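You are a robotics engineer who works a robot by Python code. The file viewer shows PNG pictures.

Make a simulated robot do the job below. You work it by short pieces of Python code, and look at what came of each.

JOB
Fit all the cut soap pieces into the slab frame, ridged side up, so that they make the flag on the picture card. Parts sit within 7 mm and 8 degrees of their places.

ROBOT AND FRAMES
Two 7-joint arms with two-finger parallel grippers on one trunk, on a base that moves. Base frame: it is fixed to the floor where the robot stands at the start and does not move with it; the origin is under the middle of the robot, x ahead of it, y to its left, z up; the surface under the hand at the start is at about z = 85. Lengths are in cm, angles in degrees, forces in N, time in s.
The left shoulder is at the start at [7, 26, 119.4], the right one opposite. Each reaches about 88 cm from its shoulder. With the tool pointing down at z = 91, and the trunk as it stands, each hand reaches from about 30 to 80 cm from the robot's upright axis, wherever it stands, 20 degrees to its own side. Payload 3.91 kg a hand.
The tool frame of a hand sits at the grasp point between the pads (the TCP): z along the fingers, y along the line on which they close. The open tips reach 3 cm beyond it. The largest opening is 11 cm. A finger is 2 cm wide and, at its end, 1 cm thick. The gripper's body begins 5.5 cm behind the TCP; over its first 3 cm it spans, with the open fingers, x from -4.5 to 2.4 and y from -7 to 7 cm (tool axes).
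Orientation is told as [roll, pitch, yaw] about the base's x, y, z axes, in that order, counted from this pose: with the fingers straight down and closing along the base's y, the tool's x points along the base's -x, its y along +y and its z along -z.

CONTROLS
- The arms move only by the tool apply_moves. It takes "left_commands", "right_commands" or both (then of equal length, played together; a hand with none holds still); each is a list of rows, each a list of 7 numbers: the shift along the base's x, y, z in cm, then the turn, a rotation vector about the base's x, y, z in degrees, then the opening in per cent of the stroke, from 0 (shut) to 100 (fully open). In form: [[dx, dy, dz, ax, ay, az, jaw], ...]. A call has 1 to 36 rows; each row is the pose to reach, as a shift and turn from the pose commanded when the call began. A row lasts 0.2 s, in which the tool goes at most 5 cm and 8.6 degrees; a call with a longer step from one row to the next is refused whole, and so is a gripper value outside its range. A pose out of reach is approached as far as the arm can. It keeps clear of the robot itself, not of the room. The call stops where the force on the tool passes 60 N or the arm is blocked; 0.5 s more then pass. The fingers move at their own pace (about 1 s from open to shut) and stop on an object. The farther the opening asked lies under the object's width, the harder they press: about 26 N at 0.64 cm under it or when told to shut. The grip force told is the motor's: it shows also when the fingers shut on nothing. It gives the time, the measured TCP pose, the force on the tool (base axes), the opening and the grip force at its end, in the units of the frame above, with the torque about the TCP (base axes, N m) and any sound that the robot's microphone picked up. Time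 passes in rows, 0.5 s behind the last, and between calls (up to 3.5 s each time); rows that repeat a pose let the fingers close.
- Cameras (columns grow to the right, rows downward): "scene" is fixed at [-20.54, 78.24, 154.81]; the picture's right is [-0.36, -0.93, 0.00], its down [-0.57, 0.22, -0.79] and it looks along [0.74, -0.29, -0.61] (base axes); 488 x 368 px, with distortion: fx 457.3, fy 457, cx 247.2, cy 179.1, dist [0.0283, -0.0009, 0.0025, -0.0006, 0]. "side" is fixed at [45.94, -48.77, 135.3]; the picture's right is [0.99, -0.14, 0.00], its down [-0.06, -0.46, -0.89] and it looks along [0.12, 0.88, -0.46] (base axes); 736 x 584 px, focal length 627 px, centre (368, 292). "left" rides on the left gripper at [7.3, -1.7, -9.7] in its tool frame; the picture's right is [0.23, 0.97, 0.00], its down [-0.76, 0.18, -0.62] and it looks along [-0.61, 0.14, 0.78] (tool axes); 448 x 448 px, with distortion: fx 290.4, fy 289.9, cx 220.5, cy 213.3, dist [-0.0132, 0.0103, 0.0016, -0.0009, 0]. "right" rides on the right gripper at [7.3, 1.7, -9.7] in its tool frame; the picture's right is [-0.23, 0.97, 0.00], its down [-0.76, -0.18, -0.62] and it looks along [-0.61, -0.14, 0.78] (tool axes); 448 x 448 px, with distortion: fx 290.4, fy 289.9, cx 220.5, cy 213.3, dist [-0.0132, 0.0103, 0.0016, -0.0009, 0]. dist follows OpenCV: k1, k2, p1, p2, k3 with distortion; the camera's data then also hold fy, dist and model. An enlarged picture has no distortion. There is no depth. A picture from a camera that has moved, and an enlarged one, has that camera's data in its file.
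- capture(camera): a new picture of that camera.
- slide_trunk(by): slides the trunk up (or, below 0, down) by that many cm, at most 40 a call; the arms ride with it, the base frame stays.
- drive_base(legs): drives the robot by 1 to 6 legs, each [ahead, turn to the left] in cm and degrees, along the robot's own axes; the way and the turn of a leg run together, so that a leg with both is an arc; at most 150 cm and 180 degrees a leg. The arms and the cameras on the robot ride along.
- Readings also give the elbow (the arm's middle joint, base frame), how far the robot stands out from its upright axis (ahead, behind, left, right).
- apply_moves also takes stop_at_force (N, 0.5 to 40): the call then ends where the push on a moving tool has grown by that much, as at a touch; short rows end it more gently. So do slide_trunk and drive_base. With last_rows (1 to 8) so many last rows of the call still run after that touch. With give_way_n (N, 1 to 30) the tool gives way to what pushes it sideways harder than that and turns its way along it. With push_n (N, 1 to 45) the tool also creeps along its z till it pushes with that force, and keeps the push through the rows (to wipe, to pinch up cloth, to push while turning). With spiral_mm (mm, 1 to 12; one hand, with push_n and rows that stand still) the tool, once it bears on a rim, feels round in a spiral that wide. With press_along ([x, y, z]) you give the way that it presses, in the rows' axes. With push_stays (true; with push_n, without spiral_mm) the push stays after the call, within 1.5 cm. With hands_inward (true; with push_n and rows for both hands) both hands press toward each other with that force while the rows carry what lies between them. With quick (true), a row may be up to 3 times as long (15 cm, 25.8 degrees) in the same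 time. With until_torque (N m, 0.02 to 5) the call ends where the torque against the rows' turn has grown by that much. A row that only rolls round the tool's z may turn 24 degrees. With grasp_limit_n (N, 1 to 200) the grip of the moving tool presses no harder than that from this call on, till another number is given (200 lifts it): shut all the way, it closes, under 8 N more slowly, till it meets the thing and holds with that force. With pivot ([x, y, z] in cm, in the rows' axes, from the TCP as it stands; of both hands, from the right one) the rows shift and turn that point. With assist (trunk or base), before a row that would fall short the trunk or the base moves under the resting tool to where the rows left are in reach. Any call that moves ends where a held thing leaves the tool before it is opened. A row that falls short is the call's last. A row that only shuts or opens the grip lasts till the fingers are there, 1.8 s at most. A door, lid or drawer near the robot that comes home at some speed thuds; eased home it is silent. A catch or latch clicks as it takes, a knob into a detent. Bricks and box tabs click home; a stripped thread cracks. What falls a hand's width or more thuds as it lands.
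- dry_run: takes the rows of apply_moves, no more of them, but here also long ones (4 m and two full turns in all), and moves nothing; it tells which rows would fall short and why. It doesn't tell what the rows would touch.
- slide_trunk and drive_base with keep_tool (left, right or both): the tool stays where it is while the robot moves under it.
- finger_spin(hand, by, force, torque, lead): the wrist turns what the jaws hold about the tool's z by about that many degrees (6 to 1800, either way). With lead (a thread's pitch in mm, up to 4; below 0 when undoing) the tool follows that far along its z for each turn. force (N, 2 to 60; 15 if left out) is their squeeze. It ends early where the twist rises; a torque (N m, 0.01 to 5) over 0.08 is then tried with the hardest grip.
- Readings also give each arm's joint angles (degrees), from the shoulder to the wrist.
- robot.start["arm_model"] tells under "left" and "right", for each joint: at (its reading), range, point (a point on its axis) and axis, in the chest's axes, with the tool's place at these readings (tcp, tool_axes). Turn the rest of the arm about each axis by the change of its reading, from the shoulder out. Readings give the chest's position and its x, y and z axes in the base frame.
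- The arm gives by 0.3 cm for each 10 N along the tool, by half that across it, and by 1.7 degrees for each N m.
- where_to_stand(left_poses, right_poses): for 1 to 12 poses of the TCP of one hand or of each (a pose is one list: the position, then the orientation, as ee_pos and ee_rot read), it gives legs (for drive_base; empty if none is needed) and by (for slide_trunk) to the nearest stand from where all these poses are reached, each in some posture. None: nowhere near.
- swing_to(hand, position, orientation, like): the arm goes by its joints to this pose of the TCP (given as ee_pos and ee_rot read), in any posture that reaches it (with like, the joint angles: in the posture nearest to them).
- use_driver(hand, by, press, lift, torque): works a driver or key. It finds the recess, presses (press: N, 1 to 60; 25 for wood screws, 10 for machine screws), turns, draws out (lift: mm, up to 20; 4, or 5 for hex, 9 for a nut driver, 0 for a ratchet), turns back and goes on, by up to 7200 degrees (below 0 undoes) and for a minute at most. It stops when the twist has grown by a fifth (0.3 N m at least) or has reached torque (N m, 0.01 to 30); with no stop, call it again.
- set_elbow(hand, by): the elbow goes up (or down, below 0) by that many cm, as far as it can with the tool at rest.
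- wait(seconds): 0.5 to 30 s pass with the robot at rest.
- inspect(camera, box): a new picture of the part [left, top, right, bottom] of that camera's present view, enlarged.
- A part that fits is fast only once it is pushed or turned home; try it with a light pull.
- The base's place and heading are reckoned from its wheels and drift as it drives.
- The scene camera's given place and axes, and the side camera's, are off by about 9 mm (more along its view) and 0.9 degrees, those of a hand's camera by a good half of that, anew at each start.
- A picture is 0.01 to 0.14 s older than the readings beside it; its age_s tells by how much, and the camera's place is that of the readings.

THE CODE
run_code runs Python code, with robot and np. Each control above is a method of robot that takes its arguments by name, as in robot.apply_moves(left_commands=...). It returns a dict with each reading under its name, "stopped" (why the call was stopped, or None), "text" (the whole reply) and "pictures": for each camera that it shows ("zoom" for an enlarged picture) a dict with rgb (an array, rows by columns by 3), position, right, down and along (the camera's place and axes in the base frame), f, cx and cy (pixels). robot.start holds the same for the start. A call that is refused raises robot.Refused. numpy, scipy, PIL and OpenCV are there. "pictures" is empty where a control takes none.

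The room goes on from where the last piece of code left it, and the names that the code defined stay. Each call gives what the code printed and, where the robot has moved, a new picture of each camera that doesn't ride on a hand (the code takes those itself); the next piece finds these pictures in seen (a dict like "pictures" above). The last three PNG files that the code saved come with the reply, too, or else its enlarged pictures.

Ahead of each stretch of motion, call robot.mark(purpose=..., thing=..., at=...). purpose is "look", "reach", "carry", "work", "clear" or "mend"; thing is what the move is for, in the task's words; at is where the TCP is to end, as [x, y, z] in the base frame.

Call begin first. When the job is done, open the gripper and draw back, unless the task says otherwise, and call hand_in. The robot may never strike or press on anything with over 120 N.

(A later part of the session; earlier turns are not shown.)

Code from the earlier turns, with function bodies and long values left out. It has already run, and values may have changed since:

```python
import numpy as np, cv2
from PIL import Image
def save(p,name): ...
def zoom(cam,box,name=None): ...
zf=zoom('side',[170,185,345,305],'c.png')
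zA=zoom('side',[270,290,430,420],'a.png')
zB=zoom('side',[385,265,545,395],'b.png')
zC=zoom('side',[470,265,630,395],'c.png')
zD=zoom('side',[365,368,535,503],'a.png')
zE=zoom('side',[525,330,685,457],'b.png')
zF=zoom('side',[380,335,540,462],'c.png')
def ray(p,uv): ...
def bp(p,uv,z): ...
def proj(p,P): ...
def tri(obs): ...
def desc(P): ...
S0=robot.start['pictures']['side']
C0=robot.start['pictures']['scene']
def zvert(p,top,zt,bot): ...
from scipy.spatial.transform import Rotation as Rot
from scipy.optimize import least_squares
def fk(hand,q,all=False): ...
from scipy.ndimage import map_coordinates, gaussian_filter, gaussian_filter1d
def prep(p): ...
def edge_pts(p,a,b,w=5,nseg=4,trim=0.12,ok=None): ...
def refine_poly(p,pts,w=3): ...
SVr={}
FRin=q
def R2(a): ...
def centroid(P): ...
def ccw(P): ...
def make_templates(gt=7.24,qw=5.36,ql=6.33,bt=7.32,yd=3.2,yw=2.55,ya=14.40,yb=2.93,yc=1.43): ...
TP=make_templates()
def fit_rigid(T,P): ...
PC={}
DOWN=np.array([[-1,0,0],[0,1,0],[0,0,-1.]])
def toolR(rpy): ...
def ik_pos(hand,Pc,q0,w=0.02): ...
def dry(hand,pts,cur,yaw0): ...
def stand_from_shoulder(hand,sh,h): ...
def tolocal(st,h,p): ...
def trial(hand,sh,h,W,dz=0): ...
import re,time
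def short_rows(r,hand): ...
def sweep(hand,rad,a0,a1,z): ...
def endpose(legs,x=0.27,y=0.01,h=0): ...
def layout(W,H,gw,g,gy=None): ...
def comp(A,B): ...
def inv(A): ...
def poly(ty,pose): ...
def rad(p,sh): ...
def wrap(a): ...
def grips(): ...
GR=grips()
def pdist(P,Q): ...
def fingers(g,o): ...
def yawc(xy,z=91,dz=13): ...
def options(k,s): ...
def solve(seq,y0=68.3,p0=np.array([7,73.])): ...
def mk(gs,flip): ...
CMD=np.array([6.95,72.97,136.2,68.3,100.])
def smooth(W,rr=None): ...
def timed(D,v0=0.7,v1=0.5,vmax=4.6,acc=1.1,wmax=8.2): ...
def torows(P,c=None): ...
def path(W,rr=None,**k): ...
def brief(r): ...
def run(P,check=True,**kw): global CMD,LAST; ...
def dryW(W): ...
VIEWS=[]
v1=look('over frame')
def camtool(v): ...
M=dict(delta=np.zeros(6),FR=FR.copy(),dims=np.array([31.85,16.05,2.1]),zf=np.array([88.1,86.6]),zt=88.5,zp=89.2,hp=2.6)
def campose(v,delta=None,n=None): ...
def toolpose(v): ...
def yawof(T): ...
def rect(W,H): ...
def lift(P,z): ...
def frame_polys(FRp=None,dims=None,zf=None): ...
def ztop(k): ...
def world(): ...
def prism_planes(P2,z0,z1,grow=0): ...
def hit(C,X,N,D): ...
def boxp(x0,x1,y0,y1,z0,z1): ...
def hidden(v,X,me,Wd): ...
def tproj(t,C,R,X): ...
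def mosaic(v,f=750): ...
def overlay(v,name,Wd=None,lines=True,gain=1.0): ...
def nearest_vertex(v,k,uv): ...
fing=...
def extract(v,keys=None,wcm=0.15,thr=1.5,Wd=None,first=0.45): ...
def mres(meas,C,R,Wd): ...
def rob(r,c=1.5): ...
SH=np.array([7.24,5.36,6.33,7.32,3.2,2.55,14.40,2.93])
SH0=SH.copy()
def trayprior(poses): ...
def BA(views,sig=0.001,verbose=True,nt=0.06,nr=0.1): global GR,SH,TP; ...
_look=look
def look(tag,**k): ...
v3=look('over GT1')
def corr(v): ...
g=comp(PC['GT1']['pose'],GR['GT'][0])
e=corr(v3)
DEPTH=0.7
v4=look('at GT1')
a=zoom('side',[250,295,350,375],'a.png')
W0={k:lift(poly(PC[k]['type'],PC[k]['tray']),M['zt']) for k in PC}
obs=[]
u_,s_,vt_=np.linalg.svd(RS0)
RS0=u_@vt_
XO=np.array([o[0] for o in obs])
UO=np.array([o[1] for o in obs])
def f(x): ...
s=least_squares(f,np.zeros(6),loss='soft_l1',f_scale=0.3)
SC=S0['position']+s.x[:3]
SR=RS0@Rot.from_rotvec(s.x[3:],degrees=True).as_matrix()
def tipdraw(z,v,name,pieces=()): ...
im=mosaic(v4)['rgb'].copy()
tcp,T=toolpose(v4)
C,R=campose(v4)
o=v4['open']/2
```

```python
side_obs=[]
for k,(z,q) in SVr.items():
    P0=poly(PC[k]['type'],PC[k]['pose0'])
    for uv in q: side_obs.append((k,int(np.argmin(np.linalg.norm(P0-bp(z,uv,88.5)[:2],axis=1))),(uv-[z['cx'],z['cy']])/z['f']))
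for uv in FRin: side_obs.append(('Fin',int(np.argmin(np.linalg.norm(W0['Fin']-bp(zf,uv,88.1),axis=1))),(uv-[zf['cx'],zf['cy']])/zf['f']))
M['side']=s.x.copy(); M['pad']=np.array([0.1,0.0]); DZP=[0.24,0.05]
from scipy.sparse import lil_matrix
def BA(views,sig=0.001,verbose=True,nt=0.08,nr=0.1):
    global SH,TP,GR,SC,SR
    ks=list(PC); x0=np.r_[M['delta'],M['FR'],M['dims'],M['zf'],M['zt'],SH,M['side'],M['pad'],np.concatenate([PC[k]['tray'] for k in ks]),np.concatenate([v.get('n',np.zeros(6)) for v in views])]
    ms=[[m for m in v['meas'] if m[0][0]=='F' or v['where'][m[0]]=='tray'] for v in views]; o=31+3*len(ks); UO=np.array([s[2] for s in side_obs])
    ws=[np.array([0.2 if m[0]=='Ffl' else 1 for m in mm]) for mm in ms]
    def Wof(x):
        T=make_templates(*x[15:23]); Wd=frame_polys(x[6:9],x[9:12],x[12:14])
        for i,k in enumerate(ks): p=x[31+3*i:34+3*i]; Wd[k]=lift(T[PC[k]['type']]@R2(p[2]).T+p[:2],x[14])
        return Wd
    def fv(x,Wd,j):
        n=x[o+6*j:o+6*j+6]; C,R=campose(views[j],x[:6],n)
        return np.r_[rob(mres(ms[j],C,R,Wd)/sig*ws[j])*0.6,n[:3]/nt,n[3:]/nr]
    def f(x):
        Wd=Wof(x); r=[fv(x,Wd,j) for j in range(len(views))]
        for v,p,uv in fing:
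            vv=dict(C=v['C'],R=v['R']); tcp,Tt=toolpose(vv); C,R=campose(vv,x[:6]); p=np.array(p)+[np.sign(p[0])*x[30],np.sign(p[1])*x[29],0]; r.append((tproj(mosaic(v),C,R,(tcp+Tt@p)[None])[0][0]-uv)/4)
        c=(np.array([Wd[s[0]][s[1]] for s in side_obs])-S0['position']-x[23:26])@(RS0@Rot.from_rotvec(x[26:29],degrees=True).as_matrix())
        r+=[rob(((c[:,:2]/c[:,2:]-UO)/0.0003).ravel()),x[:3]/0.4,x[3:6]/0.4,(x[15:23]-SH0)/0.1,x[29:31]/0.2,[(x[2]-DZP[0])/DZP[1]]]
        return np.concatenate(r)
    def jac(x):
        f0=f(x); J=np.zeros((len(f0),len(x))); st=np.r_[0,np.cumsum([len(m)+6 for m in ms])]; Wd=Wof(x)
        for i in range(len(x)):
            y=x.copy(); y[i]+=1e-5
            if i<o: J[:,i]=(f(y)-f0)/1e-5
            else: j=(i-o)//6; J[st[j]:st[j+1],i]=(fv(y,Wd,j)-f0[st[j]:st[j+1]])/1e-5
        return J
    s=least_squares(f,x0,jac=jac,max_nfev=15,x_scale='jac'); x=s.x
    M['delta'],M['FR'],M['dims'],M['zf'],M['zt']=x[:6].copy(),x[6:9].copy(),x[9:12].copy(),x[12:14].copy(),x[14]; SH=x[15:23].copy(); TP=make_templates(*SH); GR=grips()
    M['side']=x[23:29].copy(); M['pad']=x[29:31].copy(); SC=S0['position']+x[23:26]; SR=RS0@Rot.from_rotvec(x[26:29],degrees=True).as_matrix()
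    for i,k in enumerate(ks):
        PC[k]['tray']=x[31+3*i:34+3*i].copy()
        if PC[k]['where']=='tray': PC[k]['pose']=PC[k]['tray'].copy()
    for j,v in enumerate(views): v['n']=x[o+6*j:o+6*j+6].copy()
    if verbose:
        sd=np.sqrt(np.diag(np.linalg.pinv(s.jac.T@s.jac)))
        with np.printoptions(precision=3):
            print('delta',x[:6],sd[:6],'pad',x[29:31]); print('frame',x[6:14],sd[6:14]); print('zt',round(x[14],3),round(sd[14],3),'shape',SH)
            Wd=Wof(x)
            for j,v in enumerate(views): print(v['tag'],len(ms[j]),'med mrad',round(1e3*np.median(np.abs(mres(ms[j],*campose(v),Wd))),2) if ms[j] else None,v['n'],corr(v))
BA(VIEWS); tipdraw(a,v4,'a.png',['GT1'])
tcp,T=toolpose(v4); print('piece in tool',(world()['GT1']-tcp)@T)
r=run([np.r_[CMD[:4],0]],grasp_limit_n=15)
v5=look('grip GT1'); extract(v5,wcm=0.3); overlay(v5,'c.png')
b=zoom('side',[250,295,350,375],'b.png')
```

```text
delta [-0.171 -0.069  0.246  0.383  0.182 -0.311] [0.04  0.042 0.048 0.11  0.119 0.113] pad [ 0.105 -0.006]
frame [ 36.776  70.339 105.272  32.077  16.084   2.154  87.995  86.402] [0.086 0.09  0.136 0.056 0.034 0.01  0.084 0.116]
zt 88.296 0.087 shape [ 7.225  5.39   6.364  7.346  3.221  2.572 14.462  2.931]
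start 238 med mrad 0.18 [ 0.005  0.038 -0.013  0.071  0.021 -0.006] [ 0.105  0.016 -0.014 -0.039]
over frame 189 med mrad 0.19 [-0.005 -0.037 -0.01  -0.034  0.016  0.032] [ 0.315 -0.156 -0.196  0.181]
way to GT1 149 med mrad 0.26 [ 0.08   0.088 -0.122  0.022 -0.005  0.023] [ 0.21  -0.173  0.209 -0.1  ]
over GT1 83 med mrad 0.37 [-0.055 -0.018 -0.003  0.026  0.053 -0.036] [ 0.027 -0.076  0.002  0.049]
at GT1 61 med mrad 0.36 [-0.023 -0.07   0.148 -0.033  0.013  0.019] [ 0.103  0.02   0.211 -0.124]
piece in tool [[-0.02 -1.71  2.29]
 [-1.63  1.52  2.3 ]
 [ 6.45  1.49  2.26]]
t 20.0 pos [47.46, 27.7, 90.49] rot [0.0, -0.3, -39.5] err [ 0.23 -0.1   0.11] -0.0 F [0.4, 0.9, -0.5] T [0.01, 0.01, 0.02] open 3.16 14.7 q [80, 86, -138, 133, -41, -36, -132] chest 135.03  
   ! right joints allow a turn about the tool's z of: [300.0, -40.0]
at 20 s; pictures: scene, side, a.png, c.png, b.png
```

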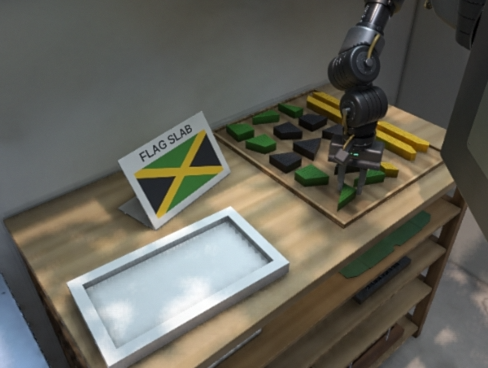

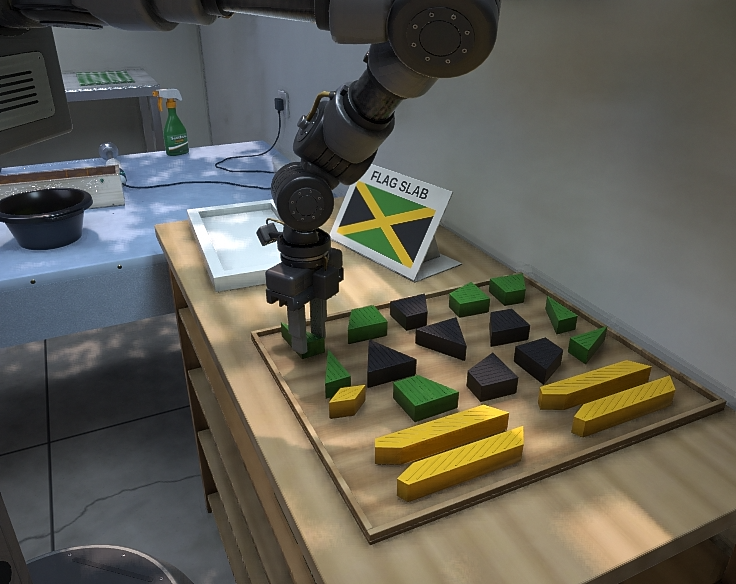

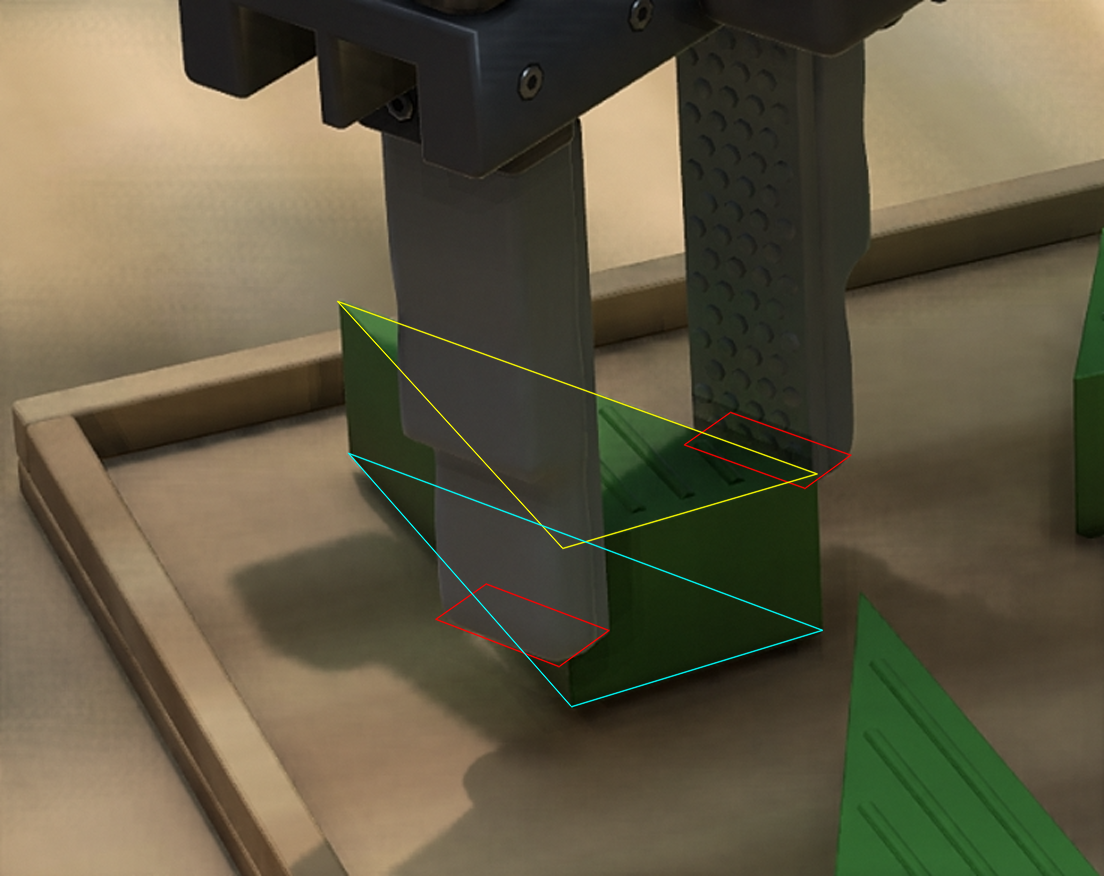

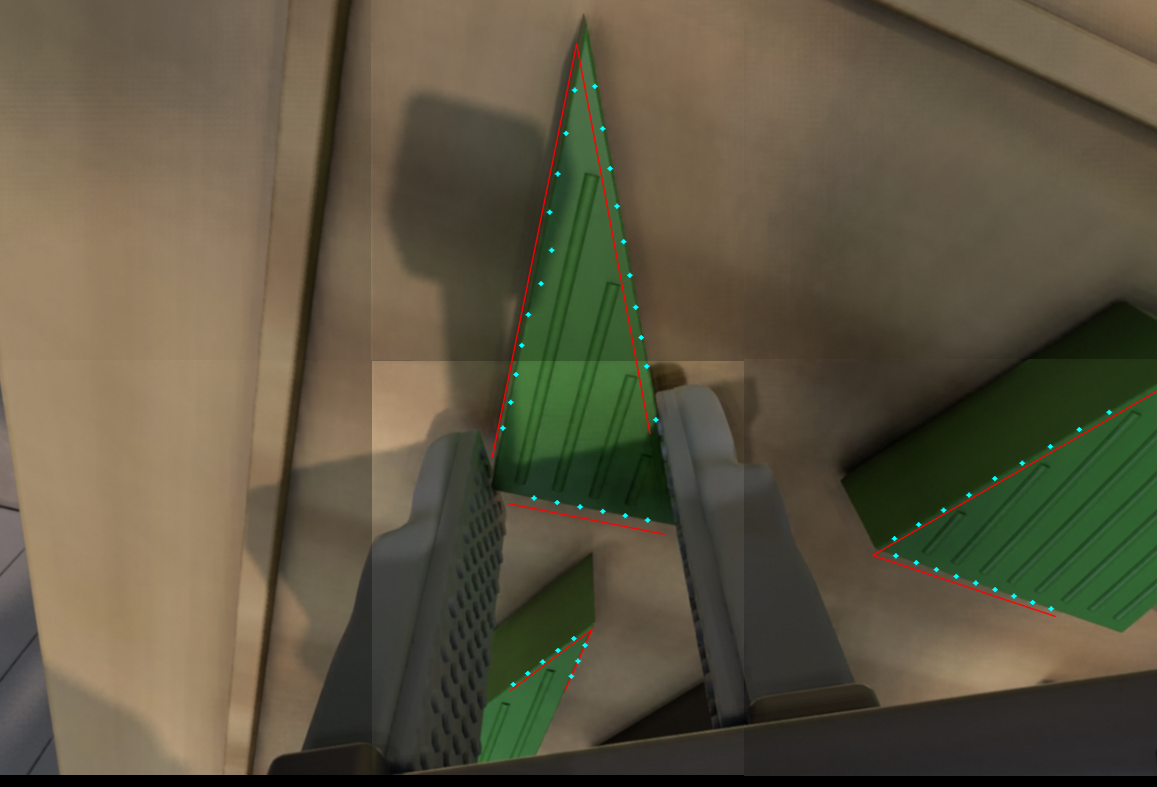

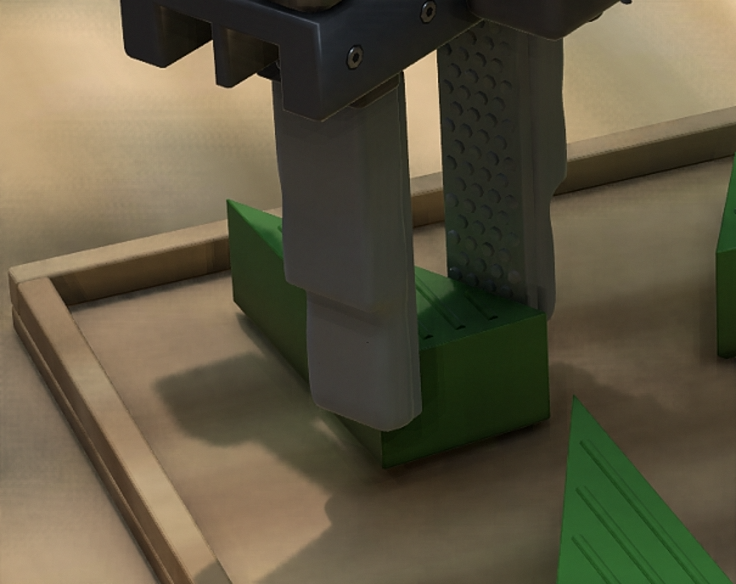

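```python
def heldpoly(k,H,v,n=None):
    vv=v if n is None else dict(C=v['C'],R=v['R'],n=n); tcp,T=toolpose(vv); L=T@DOWN.T
    Rp=Rot.from_rotvec([H[4],H[5],0],degrees=True).as_matrix()@Rot.from_euler('z',H[2],degrees=True).as_matrix()
    return (lift(TP[PC[k]['type']],0)@Rp.T+[H[0],H[1],H[3]])@L.T+tcp, L@Rp, L@[H[0],H[1],H[3]]+tcp
def world(v=None):
    o=frame_polys(); v=v or VIEWS[-1]
    for k,p in PC.items(): o[k]=heldpoly(k,p['H'],v)[0] if p['where']=='held' else lift(poly(p['type'],p['pose']),ztop(k)+p.get('dz',0))
    return o
def held(): 
    h=[k for k in PC if PC[k]['where']=='held']; return h[0] if h else None
def solve_view(v,free=(),sp=(0.05,0.7),hs=(0.3,0.3,3,0.04,1,1),nt=0.15,nr=0.12,H0=None,sig=0.001,P0=None):
    """view error + held piece + listed loose pieces"""
    h=held(); ms=v['meas']; free=[k for k in free if any(m[0]==k for m in ms)]; Wd=world(v)
    w=np.array([{'Ffl':0.1}.get(m[0],1) for m in ms])
    x0=np.r_[v.get('n',np.zeros(6)),PC[h]['H'] if h else np.zeros(6),np.concatenate([PC[k]['pose'] for k in free]) if free else []]
    H0=(PC[h]['H0'] if h else np.zeros(6)) if H0 is None else H0
    def f(x):
        if h: Wd[h]=heldpoly(h,x[6:12],v,x[:6])[0]
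        r=[x[:3]/nt,x[3:6]/nr,(x[6:12]-H0)/hs]
        for i,k in enumerate(free):
            p=x[12+3*i:15+3*i]; Wd[k]=lift(poly(PC[k]['type'],p),ztop(k)+PC[k].get('dz',0)); s=PC[k].get('sp',sp); r.append(rob((p-P0[k])/[s[0],s[0],s[1]],2))
        return np.concatenate([rob(mres(ms,*campose(v,n=x[:6]),Wd)/sig*w)*0.6]+r)
    s=least_squares(f,x0,max_nfev=25); x=s.x; v['n']=x[:6].copy()
    if h: PC[h]['H']=x[6:12].copy()
    for i,k in enumerate(free): PC[k]['pose']=x[12+3*i:15+3*i].copy()
    v['sd']=np.sqrt(np.diag(np.linalg.pinv(s.jac.T@s.jac))); v['free']=free
def align(v,wins=(0.35,0.2,0.12,0.07),verbose=True,**k):
    free=[j for j in PC if PC[j]['where']=='placed']; P0={j:PC[j]['pose'].copy() for j in free}
    for i,w in enumerate(wins):
        extract(v,wcm=w,Wd=world(v),first=0.8 if w>0.15 else 0.45); solve_view(v,free=free if w<0.25 else (),P0=P0,sig=0.001*max(1,w/0.1),**k)
    r=np.abs(mres(v['meas'],*campose(v),world(v)))*1e3; by={}
    for m,e in zip(v['meas'],r): by.setdefault(m[0],[]).append(e)
    if verbose:
        print(v['tag'],'n',v['n'],'sd',v['sd'][:3],'track',corr(v),' '.join('%s:%d/%.1f'%(j,len(e),np.median(e)) for j,e in by.items()))
        if held(): print('  H',PC[held()]['H'],'sd',v['sd'][6:12])
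        for j in v['free']:
            d=PC[j]['pose']-P0[j]
            if np.linalg.norm(d[:2])>0.03 or abs(d[2])>0.4: print('  moved',j,d)
    for j in v['free']:
        if len(by.get(j,[]))>12: PC[j].pop('sp',None)
def take(k,v):
    tcp,T=toolpose(v); y=yawof(T); p=PC[k]; L=T@DOWN.T; c=L.T@(np.r_[p['pose'][:2],M['zt']]-tcp); up=L.T@[0,0,1]
    p['H']=np.array([c[0],c[1],wrap(p['pose'][2]-y),c[2],np.degrees(-up[1]),np.degrees(up[0])]); p['H0']=p['H'].copy(); p['where']='held'; v['where'][k]='held'
def heldpose(v):
    k=held(); P,Rp,c=heldpoly(k,PC[k]['H'],v); mid=c-Rp[:,2]*1.3
    return np.r_[mid[:2],np.degrees(np.arctan2(Rp[1,0],Rp[0,0]))],c[2],np.degrees(Rp[:2,2])
def tool_for(k,target,ztop_,yawnear,H=None):
    """level tool pose that puts held piece k at target"""
    H=PC[k]['H'] if H is None else H; y=target[2]-H[2]; y=yawnear+wrap(y-yawnear)
    return np.r_[target[:2]-R2(y)@H[:2],ztop_-H[3],y]
v5['n']=v4['n'].copy(); take('GT1',v5); align(v5); PC['GT1']['H0']=PC['GT1']['H'].copy()
LAY,info=layout(*M['dims'][:2],0.06,0.09); print(info)
tg=comp(M['FR'],LAY['GT_III']+[0,0.25,0]); t=tool_for('GT1',tg,91.2,-230); print(t)
robot.mark(purpose='carry',thing='green triangle soap piece',at=[float(t[0]),float(t[1]),91.3])
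P=path([(CMD[0]+.2,CMD[1],94.6,CMD[3],0),(51,37,96,-100,0),(t[0]+0.5,t[1]-2,96,t[3]+6,0),(t[0],t[1],95.5,t[3],0),np.r_[t,0]],rr=[1.2,10,1,1])
print(len(P),P[:6]); run(P)
v6=look('hover GT1'); align(v6); overlay(v6,'c.png'); print(heldpose(v6),tg)
a=zoom('side',[250,190,370,290],'a.png')
```

```text
grip GT1 n [ 0.01 -0.1   0.1  -0.    0.01  0.  ] sd [0.04 0.03 0.06] track [ 0.15  0.01  0.11 -0.14] GT1:28/0.2 GT2:9/0.3 GQ1:18/0.3
  H [ -1.62   0.49 153.84  -2.25   0.19   0.88] sd [0.02 0.01 0.19 0.03 0.76 0.7 ]
{'lane_gap': np.float64(0.13283202896495716), 'lane_c': np.float64(0.008642204456923652), 'yd_gap': np.float64(0.15616951991622874)}
[  44.46   65.94   93.45 -228.57]
28 [[ 47.29  27.8   91.58 -39.5    0.  ]
 [ 47.41  27.84  93.82 -39.77   0.  ]
 [ 47.79  28.73  94.73 -45.61   0.  ]
 [ 48.24  29.88  94.92 -53.21   0.  ]
 [ 48.71  31.1   95.1  -61.2    0.  ]
 [ 49.18  32.31  95.29 -69.18   0.  ]]
t 26.0 pos [44.52, 65.7, 93.55] rot [-0.1, 0.1, 131.3] err [ 0.06 -0.24  0.1 ] -0.13 F [0.2, -0.6, -1.1] T [-0.04, 0.0, 0.01] open 3.16 15.3 q [82, 36, -108, 91, -67, -7, 82] chest 135.06  
   ! right joints allow a turn about the tool's z of: [90.0, -260.0]
hover GT1 n [-0.05 -0.01 -0.07 -0.    0.02 -0.02] sd [0.04 0.14 0.04] track [ 0.2  -0.09  0.03 -0.1 ] Fin:9/1.0 Fout:9/0.4 Ffl:5/0.9 GT1:29/0.3
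  H [ -1.67   0.51 153.69  -2.22  -0.12   0.08] sd [0.02 0.01 0.19 0.03 0.77 0.71]
(array([ 45.38,  64.25, -74.97]), np.float64(91.26521985271076), array([-0.3 , -0.01])) [ 45.16  64.41 285.27]
at 26 s; pictures: scene, side, c.png, a.png
```

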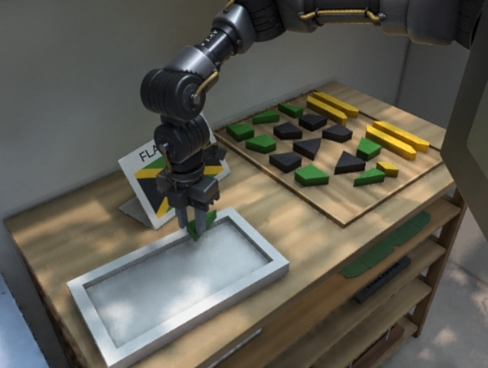

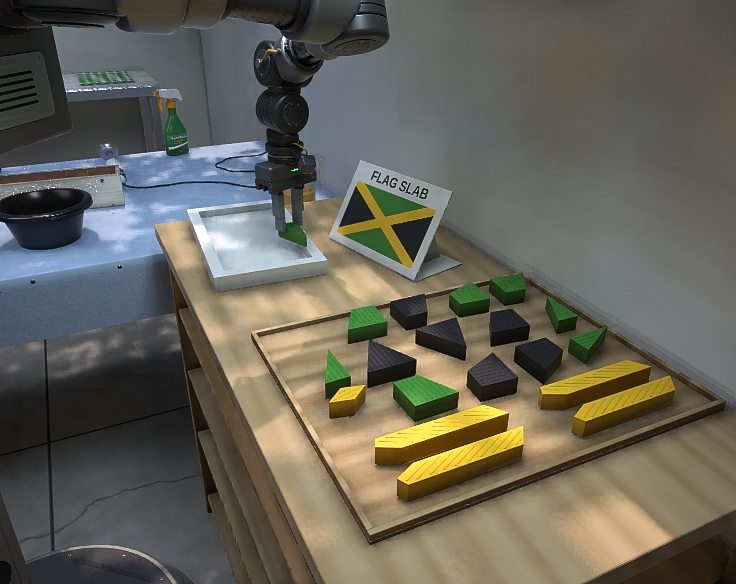

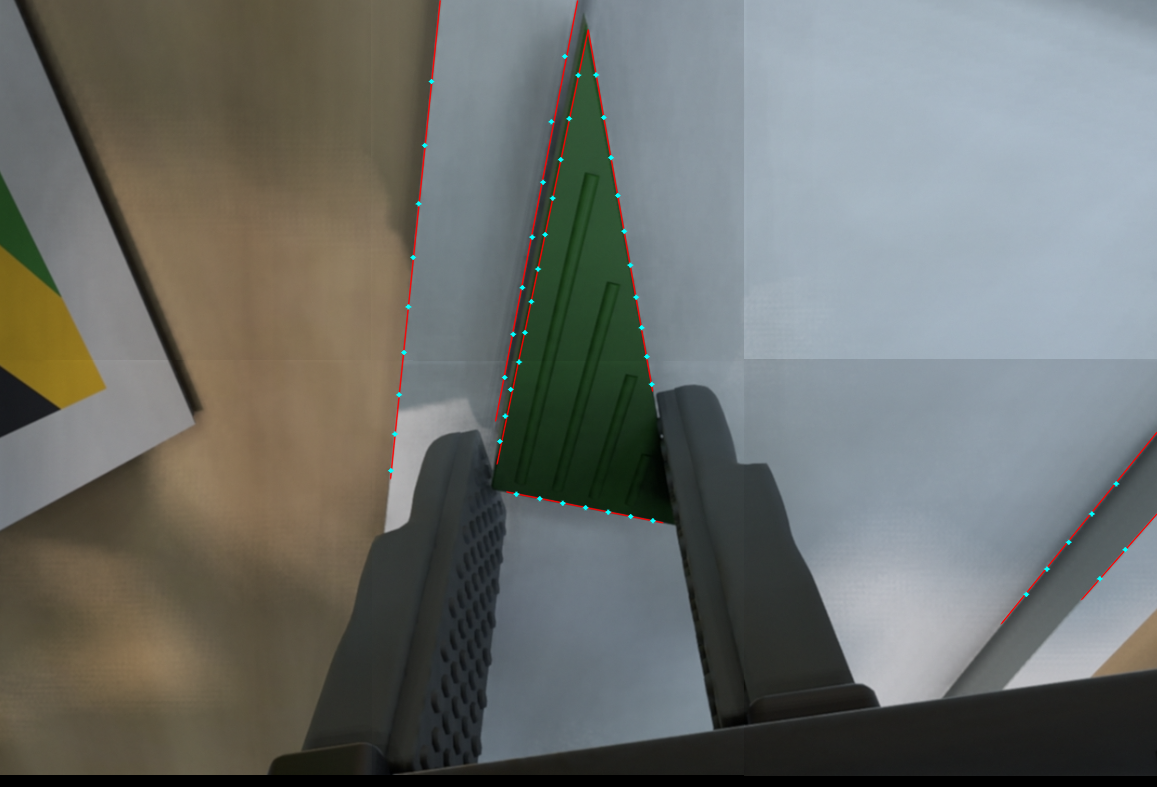

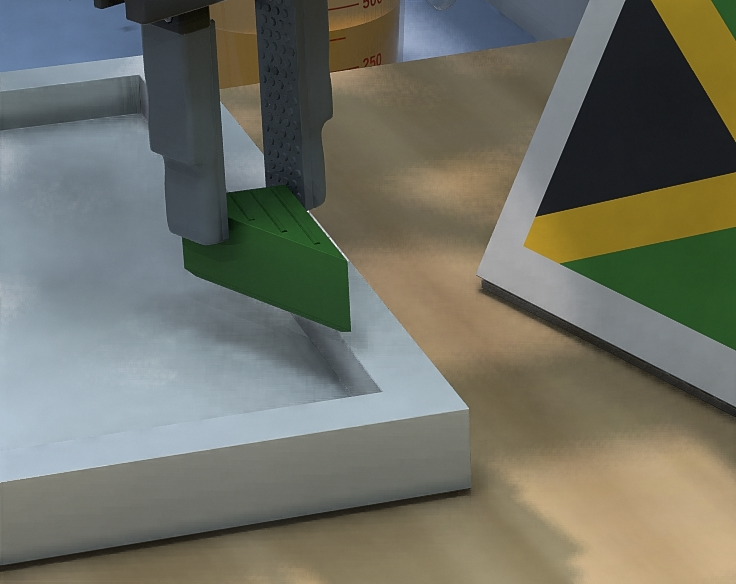

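```python
import inspect as _i
_campose=campose
def campose(v,delta=None,n=None):
    if not v.get('fixed'): return _campose(v,delta,n)
    n=v['n'] if n is None else n
    return v['C']+n[:3],Rot.from_rotvec(n[3:],degrees=True).as_matrix()@v['R']
def hidden(v,X,me,Wd):
    C,R=campose(v); h=np.zeros(len(X),bool); hv=v.get('hand') if v.get('fixed') else v
    if hv is not None:
        tcp,T=toolpose(hv); Ct=T.T@(C-tcp); Xt=(X-tcp)@T; o=hv['open']/2; m=0.15
        B=[boxp(-5,2.4+m,-9,9,-9,-5.4+m)] if not v.get('fixed') else [boxp(-4.7,2.6,-7,7,-14,-5.3),boxp(-5.5,5.5,-5.5,5.5,-32,-11),boxp(0,10.5,-1,4.5,-15,-8)]
        for s in (1,-1):
            for (a,b,z0,z1,xx) in ((o-m+.05,o+1.05+m,-1,3+m,1.0+m),(o-m+.05,o+1.55+m,-5.5,0.7+m,1.0+m),(o-m,o+1.8+m,-6,-3.9,1.25+m)):
                B.append(boxp(-xx,xx,min(s*a,s*b),max(s*a,s*b),z0,z1))
        for N,D in B: h|=hit(Ct,Xt,N,D)
    for k in PC:
        if k!=me and k in Wd and np.linalg.norm(Wd[k].mean(0)[:2]-X.mean(0)[:2])<40:
            z=Wd[k][:,2].mean()
            if z-X[:,2].mean()>0.2: h|=hit(C,X,*prism_planes(Wd[k][:,:2],z-M['hp'],z+0.1,0.08))
    if me=='Ffl':
        zr=Wd['Fin'][0,2]; Y=C+(X-C)*((zr-C[2])/(X[:,2]-C[2]))[:,None]; N,D=prism_planes(Wd['Fin'][:,:2],0,200,-0.12); h|=((Y@N.T-D)>0).any(1)
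    return h
def extract(v,keys=None,wcm=0.15,thr=1.5,Wd=None,first=0.45):
    Wd=Wd or world(); C,R=campose(v); out=[]
    for k,P in Wd.items():
        if keys is not None and k not in keys: continue
        for i in range(len(P)):
            A,B=P[i],P[(i+1)%len(P)]; L=np.linalg.norm(B-A); ns=max(2,int(round(L/(1.0 if k[0]=='F' else 0.55))))
            tr=min(0.25/L,0.2); ts=np.linspace(tr,1-tr,ns+1); X=A+ts[:,None]*(B-A)
            zc=((X-C)@R)[:,2]
            if (zc<3).all(): continue
            UV=[tproj(t,C,R,X)[0] for t in v['tiles']]
            MG=np.array([np.minimum(uv.min(1),(np.array(t['rgb'].shape[1::-1])-1-uv).min(1)) for uv,t in zip(UV,v['tiles'])])
            if MG.max()<6: continue
            h=hidden(v,X,k,Wd)|(zc<3)
            e=(B-A)/L; no=np.array([e[1],-e[0],0])*(-1 if k=='Fin' else 1)
            for j in range(ns):
                if h[j] or h[j+1]: continue
                mm=MG[:,j:j+2].min(1); ti=int(np.argmax(mm)); mg=mm[ti]; t=v['tiles'][ti]; uv=UV[ti][j:j+2]; z=zc[j:j+2].mean(); w=max(2.0,wcm*t['f']/z)
                if mg<w+4: continue
                d=uv[1]-uv[0]; Lp=np.linalg.norm(d)
                if Lp<4: continue
                d=d/Lp; n=np.array([-d[1],d[0]])
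                if (tproj(t,C,R,X[j:j+1]+0.1*no)[0][0]-uv[0])@n<0: n=-n
                offs=np.arange(-w-2.5,w+2.51,0.25); G=uv[0]+np.linspace(0,Lp,int(Lp)+1)[:,None,None]*d+offs[None,:,None]*n
                im=prep(t); pr=np.stack([map_coordinates(im[...,c],[G[...,1],G[...,0]],order=1,mode='nearest').mean(0) for c in range(3)],-1)
                g=np.linalg.norm(gaussian_filter1d(pr,2,axis=0,order=1,mode='nearest'),axis=1)*4
                pk=[a for a in range(1,len(g)-1) if abs(offs[a])<=w and g[a]>=g[a-1] and g[a]>g[a+1] and g[a]>thr]
                if not pk: continue
                gm=max(g[a] for a in pk); a=[a for a in pk if g[a]>=first*gm][0]
                s=0.5*(g[a-1]-g[a+1])/(g[a-1]-2*g[a]+g[a+1]); q=uv.mean(0)+(offs[a]+0.25*s)*n
                out.append((k,i,(q[0]-t['cx'])/t['f'],(q[1]-t['cy'])/t['f'],g[a]))
    v['meas']=out; return out
def orth(p):
    u,s,vt=np.linalg.svd(np.stack([p['right'],p['down'],p['along']],1)); return u@vt
def fixedview(cam,tiles,hand,n,tag):
    p=robot.start['pictures'][cam]
    return dict(tag=tag,fixed=cam,tiles=tiles,C=np.array(p['position'],float),R=orth(p),hand=hand,n=np.array(n,float),where={k:q['where'] for k,q in PC.items()})
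def foverlay(v,name,ti=0,Wd=None,s=1.5):
    t=v['tiles'][ti]; vv=dict(v); vv['mos']=dict(f=t['f']*s,cx=(t['cx']+.5)*s-.5,cy=(t['cy']+.5)*s-.5,rgb=cv2.resize(t['rgb'],None,fx=s,fy=s,interpolation=cv2.INTER_CUBIC)); overlay(vv,name,Wd)
def trayworld():
    Wd=frame_polys(); Wd.update({k:lift(poly(PC[k]['type'],PC[k]['tray']),M['zt']) for k in PC}); return Wd
side0=fixedview('side',[zA,zB,zC,zD,zE,zF,zf],None,np.r_[SC-S0['position'],Rot.from_matrix(SR@RS0.T).as_rotvec(degrees=True)],'side0'); side0['where']={k:'tray' for k in PC}
# scene camera: rough pose from the frame's corners and tray pieces in the start picture
Wd=trayworld(); pts=[('Fout',(68,282)),('Fout',(231,206)),('Fout',(289,262)),('Fin',(83,286)),('Fin',(228,215)),('Fin',(273,261))]
sob=[(Wd[k][np.argmin(np.linalg.norm(proj(C0,Wd[k])-uv,axis=1))],uv) for k,uv in pts]
def f(x):
    p=dict(C0); Rr=Rot.from_rotvec(x[3:],degrees=True).as_matrix()@orth(C0); p.update(position=C0['position']+x[:3],right=Rr[:,0],down=Rr[:,1],along=Rr[:,2])
    return np.r_[(proj(p,np.array([o[0] for o in sob]))-np.array([o[1] for o in sob])).ravel()/0.7,x[:3]/1.5,x[3:]/1.2]
s=least_squares(f,np.zeros(6)); print(s.x,s.fun)
tl=[zoom('scene',b) for b in ([60,260,182,352],[80,276,202,368],[120,215,242,307],[178,195,300,287],[215,95,337,187],[290,130,412,222],[300,80,422,172])]
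scene0=fixedview('scene',tl,v6,s.x,'scene0')
foverlay(scene0,'a.png',3); foverlay(scene0,'b.png',5); foverlay(scene0,'c.png',0)
```

```text
[-1.28 -0.21  0.94  0.66  0.55  1.08] [-0.4   1.31 -0.68 -0.02  0.17  0.68  0.33 -1.58 -0.24  0.24  0.74 -0.6  -0.85 -0.14  0.63  0.55  0.46  0.9 ]
at 26 s; pictures: a.png, b.png, c.png
```

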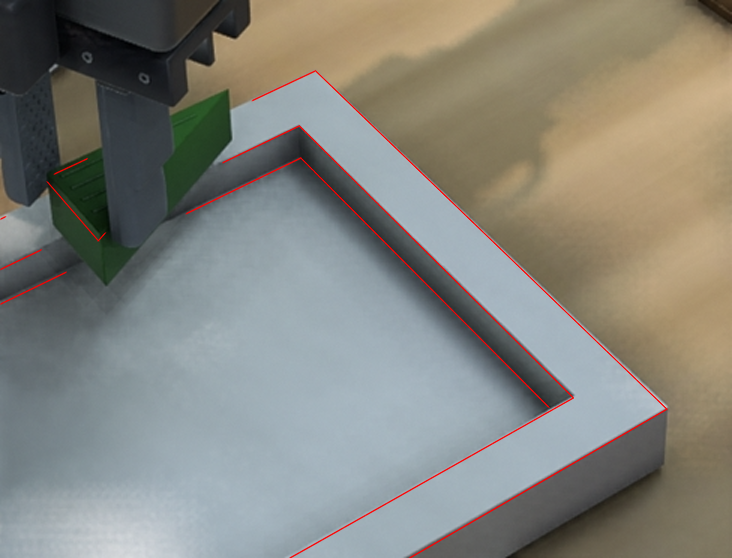

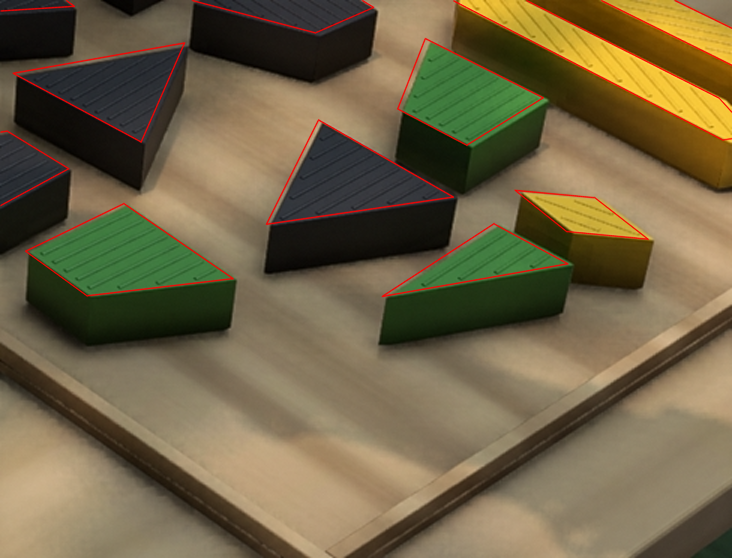

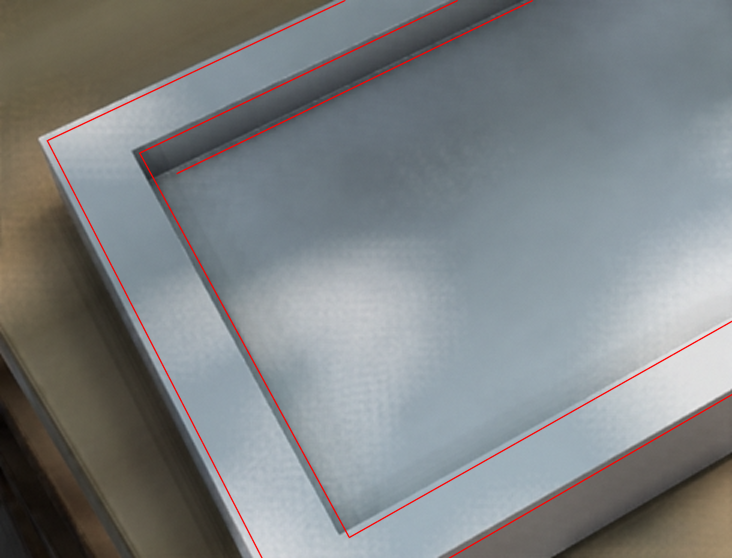

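```python
def BA(views,verbose=True,nt=0.09,nr=0.1):
    global SH,TP,GR,SC,SR
    ks=list(PC); x0=np.r_[M['delta'],M['FR'],M['dims'],M['zf'],M['zt'],SH,M['pad'],np.concatenate([PC[k]['tray'] for k in ks]),np.concatenate([v.get('n',np.zeros(6)) for v in views])]
    ms=[[m for m in v['meas'] if m[0][0]=='F' or v['where'][m[0]]=='tray'] for v in views]; o=25+3*len(ks)
    ws=[np.array([0.15 if m[0]=='Ffl' else 1 for m in mm])/(0.0002 if v.get('fixed') else 0.0007) for mm,v in zip(ms,views)]
    def Wof(x):
        T=make_templates(*x[15:23]); Wd=frame_polys(x[6:9],x[9:12],x[12:14])
        for i,k in enumerate(ks): p=x[25+3*i:28+3*i]; Wd[k]=lift(T[PC[k]['type']]@R2(p[2]).T+p[:2],x[14])
        return Wd
    def fv(x,Wd,j):
        n=x[o+6*j:o+6*j+6]; C,R=campose(views[j],x[:6],n); fx=views[j].get('fixed')
        return np.r_[rob(mres(ms[j],C,R,Wd)*ws[j])*0.6,n[:3]/(3 if fx else nt),n[3:]/(3 if fx else nr)]
    def f(x):
        Wd=Wof(x); r=[fv(x,Wd,j) for j in range(len(views))]
        for v,p,uv in fing:
            vv=dict(C=v['C'],R=v['R']); tcp,Tt=toolpose(vv); C,R=campose(vv,x[:6]); p=np.array(p)+[np.sign(p[0])*x[24],np.sign(p[1])*x[23],0]; r.append((tproj(mosaic(v),C,R,(tcp+Tt@p)[None])[0][0]-uv)/4)
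        r+=[x[:3]/0.4,x[3:6]/0.4,(x[15:23]-SH0)/0.1,x[23:25]/0.2,[(x[2]-DZP[0])/DZP[1]]]
        return np.concatenate(r)
    def jac(x):
        f0=f(x); J=np.zeros((len(f0),len(x))); st=np.r_[0,np.cumsum([len(m)+6 for m in ms])]; Wd=Wof(x)
        for i in range(len(x)):
            y=x.copy(); y[i]+=1e-5
            if i<o: J[:,i]=(f(y)-f0)/1e-5
            else: j=(i-o)//6; J[st[j]:st[j+1],i]=(fv(y,Wd,j)-f0[st[j]:st[j+1]])/1e-5
        return J
    s=least_squares(f,x0,jac=jac,max_nfev=15,x_scale='jac'); x=s.x
    M['delta'],M['FR'],M['dims'],M['zf'],M['zt']=x[:6].copy(),x[6:9].copy(),x[9:12].copy(),x[12:14].copy(),x[14]; SH=x[15:23].copy(); TP=make_templates(*SH); GR=grips(); M['pad']=x[23:25].copy()
    for i,k in enumerate(ks):
        PC[k]['tray']=x[25+3*i:28+3*i].copy()
        if PC[k]['where']=='tray': PC[k]['pose']=PC[k]['tray'].copy()
    for j,v in enumerate(views): v['n']=x[o+6*j:o+6*j+6].copy()
    SC,SR=campose(side0)
    if verbose:
        sd=np.sqrt(np.diag(np.linalg.pinv(s.jac.T@s.jac)))
        with np.printoptions(precision=3):
            print('delta',x[:6],sd[:6],'pad',x[23:25]); print('frame',x[6:14],sd[6:14]); print('zt',round(x[14],3),round(sd[14],3),'shape',SH)
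            Wd=Wof(x)
            for j,v in enumerate(views): print(v['tag'],len(ms[j]),'med mrad',round(1e3*np.median(np.abs(mres(ms[j],*campose(v),Wd))),2) if ms[j] else None,v['n'])
t0=time.time()
for w in (0.3,0.12):
    extract(side0,wcm=w/2,Wd=trayworld(),first=0.7); extract(scene0,wcm=w,Wd=world(v6),first=0.7); BA([side0,scene0]+VIEWS,verbose=w<0.2)
print(time.time()-t0)
def fzoom(cam,X,half=8.5):
    p=robot.start['pictures'][cam]; ref=side0 if cam=='side' else scene0; C,R=campose(ref)
    c=proj(dict(p,position=C,right=R[:,0],down=R[:,1],along=R[:,2]),X)[0]; Hh,Ww=p['rgb'].shape[:2]
    hw=max(Ww/12,half*p['f']/((X-C)@R[:,2])); hh=hw*Hh/Ww; cx=np.clip(c[0],hw,Ww-hw); cy=np.clip(c[1],hh,Hh-hh)
    return zoom(cam,[int(round(x)) for x in (cx-hw,cy-hh,cx+hw,cy+hh)])
def addfixed(v,X,half=9):
    v['fx']=[fixedview(cam,[fzoom(cam,np.array(X),half)],v,(side0 if cam=='side' else scene0)['n'],cam) for cam in ('side','scene')]
def solve_view(v,free=(),sp=(0.05,0.7),hs=(0.3,0.3,3,0.04,1,1),nt=0.15,nr=0.12,sig=1.0,P0=None):
    h=held(); vs=[v]+v.get('fx',[]); free=[k for k in free if any(m[0]==k for u in vs for m in u['meas'])]; Wd=world(v)
    ws=[np.array([{'Ffl':0.1}.get(m[0],1) for m in u['meas']])/(0.00025 if u.get('fixed') else 0.0008)/sig for u in vs]
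    x0=np.r_[v.get('n',np.zeros(6)),PC[h]['H'] if h else np.zeros(6),np.concatenate([PC[k]['pose'] for k in free]) if free else []]
    H0=PC[h]['H0'] if h else np.zeros(6)
    def f(x):
        if h: Wd[h]=heldpoly(h,x[6:12],v,x[:6])[0]
        r=[x[:3]/nt,x[3:6]/nr,(x[6:12]-H0)/hs]
        for i,k in enumerate(free):
            p=x[12+3*i:15+3*i]; Wd[k]=lift(poly(PC[k]['type'],p),ztop(k)+PC[k].get('dz',0)); s=PC[k].get('sp',sp); r.append(rob((p-P0[k])/[s[0],s[0],s[1]],2))
        return np.concatenate([rob(mres(u['meas'],*(campose(u) if u.get('fixed') else campose(u,n=x[:6])),Wd)*w)*0.6 for u,w in zip(vs,ws)]+r)
    s=least_squares(f,x0,max_nfev=20); x=s.x; v['n']=x[:6].copy()
    if h: PC[h]['H']=x[6:12].copy()
    for i,k in enumerate(free): PC[k]['pose']=x[12+3*i:15+3*i].copy()
    v['sd']=np.sqrt(np.diag(np.linalg.pinv(s.jac.T@s.jac))); v['free']=free
def align(v,wins=(0.35,0.2,0.12,0.07),verbose=True,**k):
    free=[j for j in PC if PC[j]['where']=='placed']; P0={j:PC[j]['pose'].copy() for j in free}; vs=[v]+v.get('fx',[])
    for i,w in enumerate(wins):
        Wd=world(v)
        for u in vs:
            keys=None if u is v else [j for j in PC if PC[j]['where']=='held' or (PC[j]['where']=='placed')]
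            extract(u,keys=keys,wcm=w,Wd=Wd,first=0.8 if w>0.15 else 0.45)
        solve_view(v,free=free if w<0.25 else (),P0=P0,sig=max(1,w/0.1),**k)
    cnt={}
    for u in vs:
        C,R=campose(u); Wd=world(v); r=np.abs(mres(u['meas'],C,R,Wd)); by={}
        for m,e in zip(u['meas'],r): by.setdefault(m[0],[]).append(e*10*np.linalg.norm(Wd[m[0]].mean(0)-C)); cnt[m[0]]=cnt.get(m[0],0)+1
        if verbose: print(' ',u['tag'],' '.join('%s:%d/%.2f'%(j,len(e),np.median(e)) for j,e in by.items()))
    if verbose:
        print('  n',v['n'],'sd',v['sd'][:3],'track',corr(v))
        if held(): print('  H',PC[held()]['H'],'sd',v['sd'][6:12])
        for j in v['free']:
            d=PC[j]['pose']-P0[j]
            if np.linalg.norm(d[:2])>0.03 or abs(d[2])>0.4: print('  moved',j,d)
    for j in v['free']:
        if cnt.get(j,0)>12: PC[j].pop('sp',None)
def inframe(p): q=comp(inv(M['FR']),p); q[2]=wrap(q[2]); return q
addfixed(v6,[45,64,90]); align(v6); LAY,info=layout(*M['dims'][:2],0.06,0.09); print(info)
hp=heldpose(v6); print(inframe(hp[0]),hp[1:],LAY['GT_III'])
foverlay(v6['fx'][0],'a.png'); foverlay(v6['fx'][1],'b.png')
```

```text
delta [-0.161 -0.069  0.251  0.372  0.161 -0.303] [0.031 0.036 0.046 0.074 0.085 0.09 ] pad [ 0.104 -0.008]
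frame [ 36.789  70.356 105.292  32.08   16.087   2.152  87.981  86.411] [0.06  0.06  0.098 0.046 0.024 0.005 0.069 0.078]
zt 88.285 0.068 shape [ 7.239  5.395  6.379  7.341  3.228  2.583 14.506  2.931]
side0 1080 med mrad 0.05 [ 1.451  0.392 -0.201  0.129 -0.177  1.561]
scene0 993 med mrad 0.07 [-1.605 -0.313 -0.303  0.526 -0.062  1.206]
start 238 med mrad 0.11 [ 0.015  0.05  -0.027  0.063  0.031  0.017]
over frame 189 med mrad 0.19 [ 0.004 -0.027 -0.021 -0.026  0.028  0.071]
way to GT1 149 med mrad 0.3 [ 0.081  0.113 -0.116  0.026 -0.037  0.023]
over GT1 83 med mrad 0.29 [-0.055  0.005  0.004  0.022  0.07  -0.053]
at GT1 61 med mrad 0.35 [-0.029 -0.041  0.161 -0.061  0.032 -0.013]
grip GT1 27 med mrad 0.28 [ 0.018 -0.088  0.083  0.004  0.003 -0.004]
hover GT1 23 med mrad 0.37 [-0.025 -0.007 -0.077 -0.002  0.015 -0.011]
9.85958194732666
  hover GT1 Fin:9/0.18 Fout:9/0.18 Ffl:6/0.15 GT1:29/0.02
  side GT1:26/0.10
  scene GT1:10/0.04
  n [ 0.02 -0.15 -0.06 -0.   -0.    0.02] sd [0.01 0.02 0.02] track [ 0.26 -0.23  0.05 -0.06]
  H [ -1.67   0.52 153.69  -2.21  -0.15   0.3 ] sd [0.01 0.01 0.14 0.02 0.5  0.34]
{'lane_gap': np.float64(0.11627978949035689), 'lane_c': np.float64(0.007059665219731004), 'yd_gap': np.float64(0.11339065699320638)}
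[ -8.31  -6.71 179.77] (np.float64(91.29845303960464), array([-0.49,  0.13])) [ -7.94  -6.78 180.  ]
at 26 s; pictures: a.png, b.png
```

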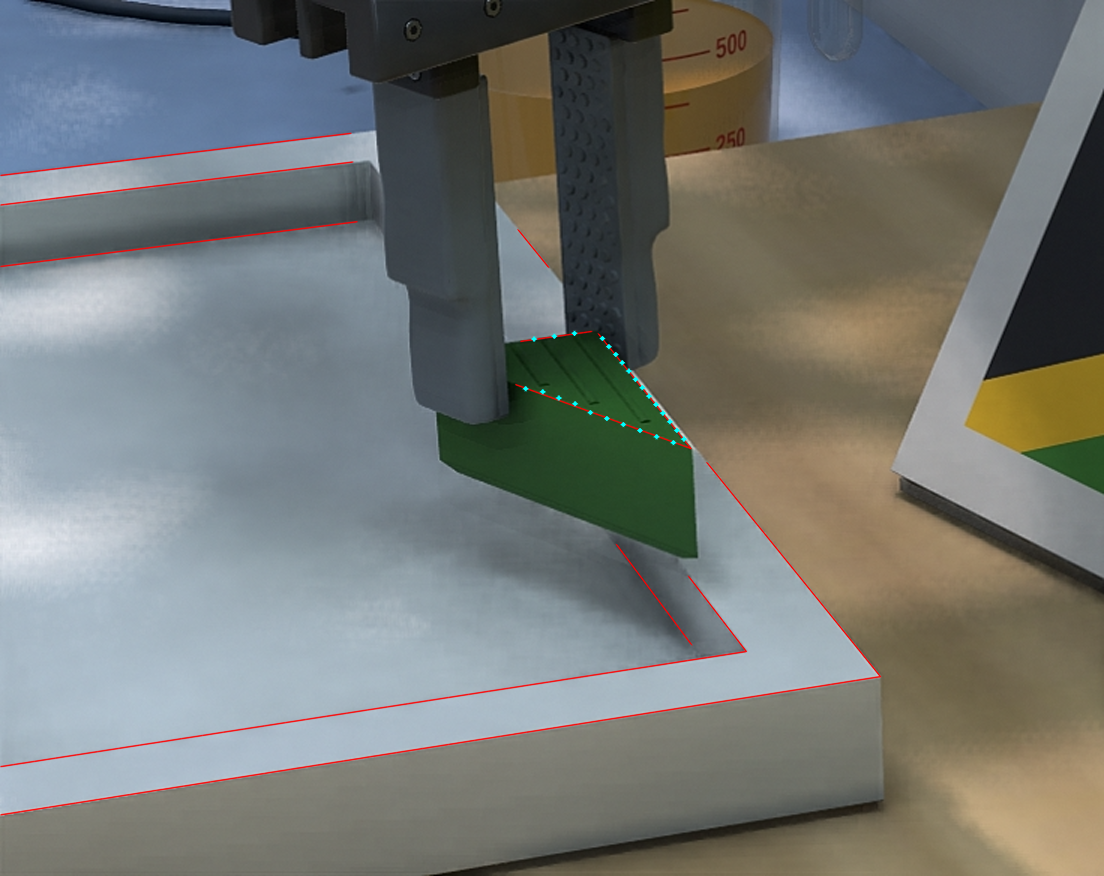

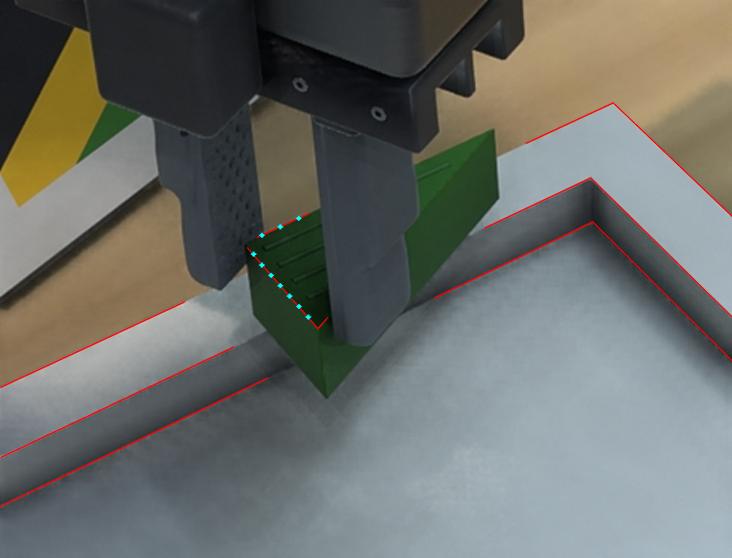

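```python
LAY,info=layout(*M['dims'][:2],0.045,0.09); print(info)
def cmd_for(v,target,zt_):
    """commanded pose that brings the held piece to target (frame coordinates), top at zt_"""
    p,z,tilt=heldpose(v); tg=comp(M['FR'],np.array(target,float)); tcp,T=toolpose(v); d=wrap(tg[2]-p[2])
    new=tg[:2]-R2(d)@(p[:2]-tcp[:2])
    return np.r_[v['cmd'][:2]+new-tcp[:2],v['cmd'][2]+zt_-z,v['cmd'][3]+d,0]
def gaps(k,pose):
    P=poly(PC[k]['type'],pose); W,H=M['dims'][:2]; o={'wallX':W/2-np.abs(P[:,0]).max(),'wallY':H/2-np.abs(P[:,1]).max()}
    for j,q in PC.items():
        if j!=k and q['where']=='placed': o[j]=pdist(P,poly(q['type'],inframe(q['pose'])))
    return {a:round(float(b),3) for a,b in o.items() if b<0.45}
def report(v,slot):
    p,z,tilt=heldpose(v); q=inframe(p); d=q-LAY[slot]; d[2]=wrap(d[2]); print('  held off slot',d,'top z',round(z,2),'tilt',tilt,'gaps',gaps(held(),q)); return d
c=cmd_for(v6,LAY['GT_III']+[0,0.07,0],89.0); print(c,CMD)
P=[np.r_[(CMD[:2]+c[:2]*2)/3,CMD[2]-0.1,c[3],0],np.r_[c[:2],CMD[2]-0.3,c[3],0],np.r_[c[:2],CMD[2]-0.65,c[3],0]]
z=P[-1][2]
while z>c[2]-0.25:
    z-=0.4 if z>c[2]+0.65 else (0.2 if z>c[2]+0.3 else 0.08); P.append(np.r_[c[:2],z,c[3],0])
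r=run(P,stop_at_force=2.5)
v7=look('down GT1'); addfixed(v7,[45,64,89]); align(v7); report(v7,'GT_III'); overlay(v7,'c.png'); foverlay(v7['fx'][0],'a.png'); print(P[-1],len(P))
```

```text
{'lane_gap': np.float64(0.12634209538910568), 'lane_c': np.float64(0.010413767185979972), 'yd_gap': np.float64(0.13016116682445467)}
[  44.37   66.3    91.15 -228.34    0.  ] [  44.46   65.94   93.45 -228.57    0.  ]
t 28.7 pos [44.57, 66.29, 91.38] rot [-0.1, 0.1, 131.4] err [0. 0. 0.] 0.0 F [-0.1, 0.0, 0.2] T [0.04, 0.0, 0.01] open 3.16 14.8 q [79, 34, -108, 87, -65, -8, 80] chest 135.06 STOP: stopped in row 11 (right hand): the force on the tool changed by as much as was asked; the commanded pose now lies on the row's line, as far along as the tool got
   ! right joints allow a turn about the tool's z of: [100.0, -260.0]
   ! stopped in row 11 (right hand): the force on the tool changed by as much as was asked; the commanded pose now lies on the row's line, as far along as the tool got
  down GT1 Fin:5/0.18 Fout:7/0.06 Ffl:1/0.36 GT1:29/0.06
  side GT1:26/0.10
  scene GT1:8/0.20
  n [ 0.02 -0.09 -0.03 -0.01 -0.02 -0.02] sd [0.01 0.03 0.03] track [-0.06 -0.1  -0.05  0.06]
  H [ -1.67   0.51 153.43  -2.22  -0.48   0.4 ] sd [0.02 0.01 0.13 0.02 0.52 0.36]
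  held off slot [ 0.16  0.13 -0.41] top z 89.11 tilt [-0.84 -0.05] gaps {'wallY': 0.161}
[  44.37   66.3    90.84 -228.34    0.  ] 14
at 29 s; pictures: scene, side, c.png, a.png
```

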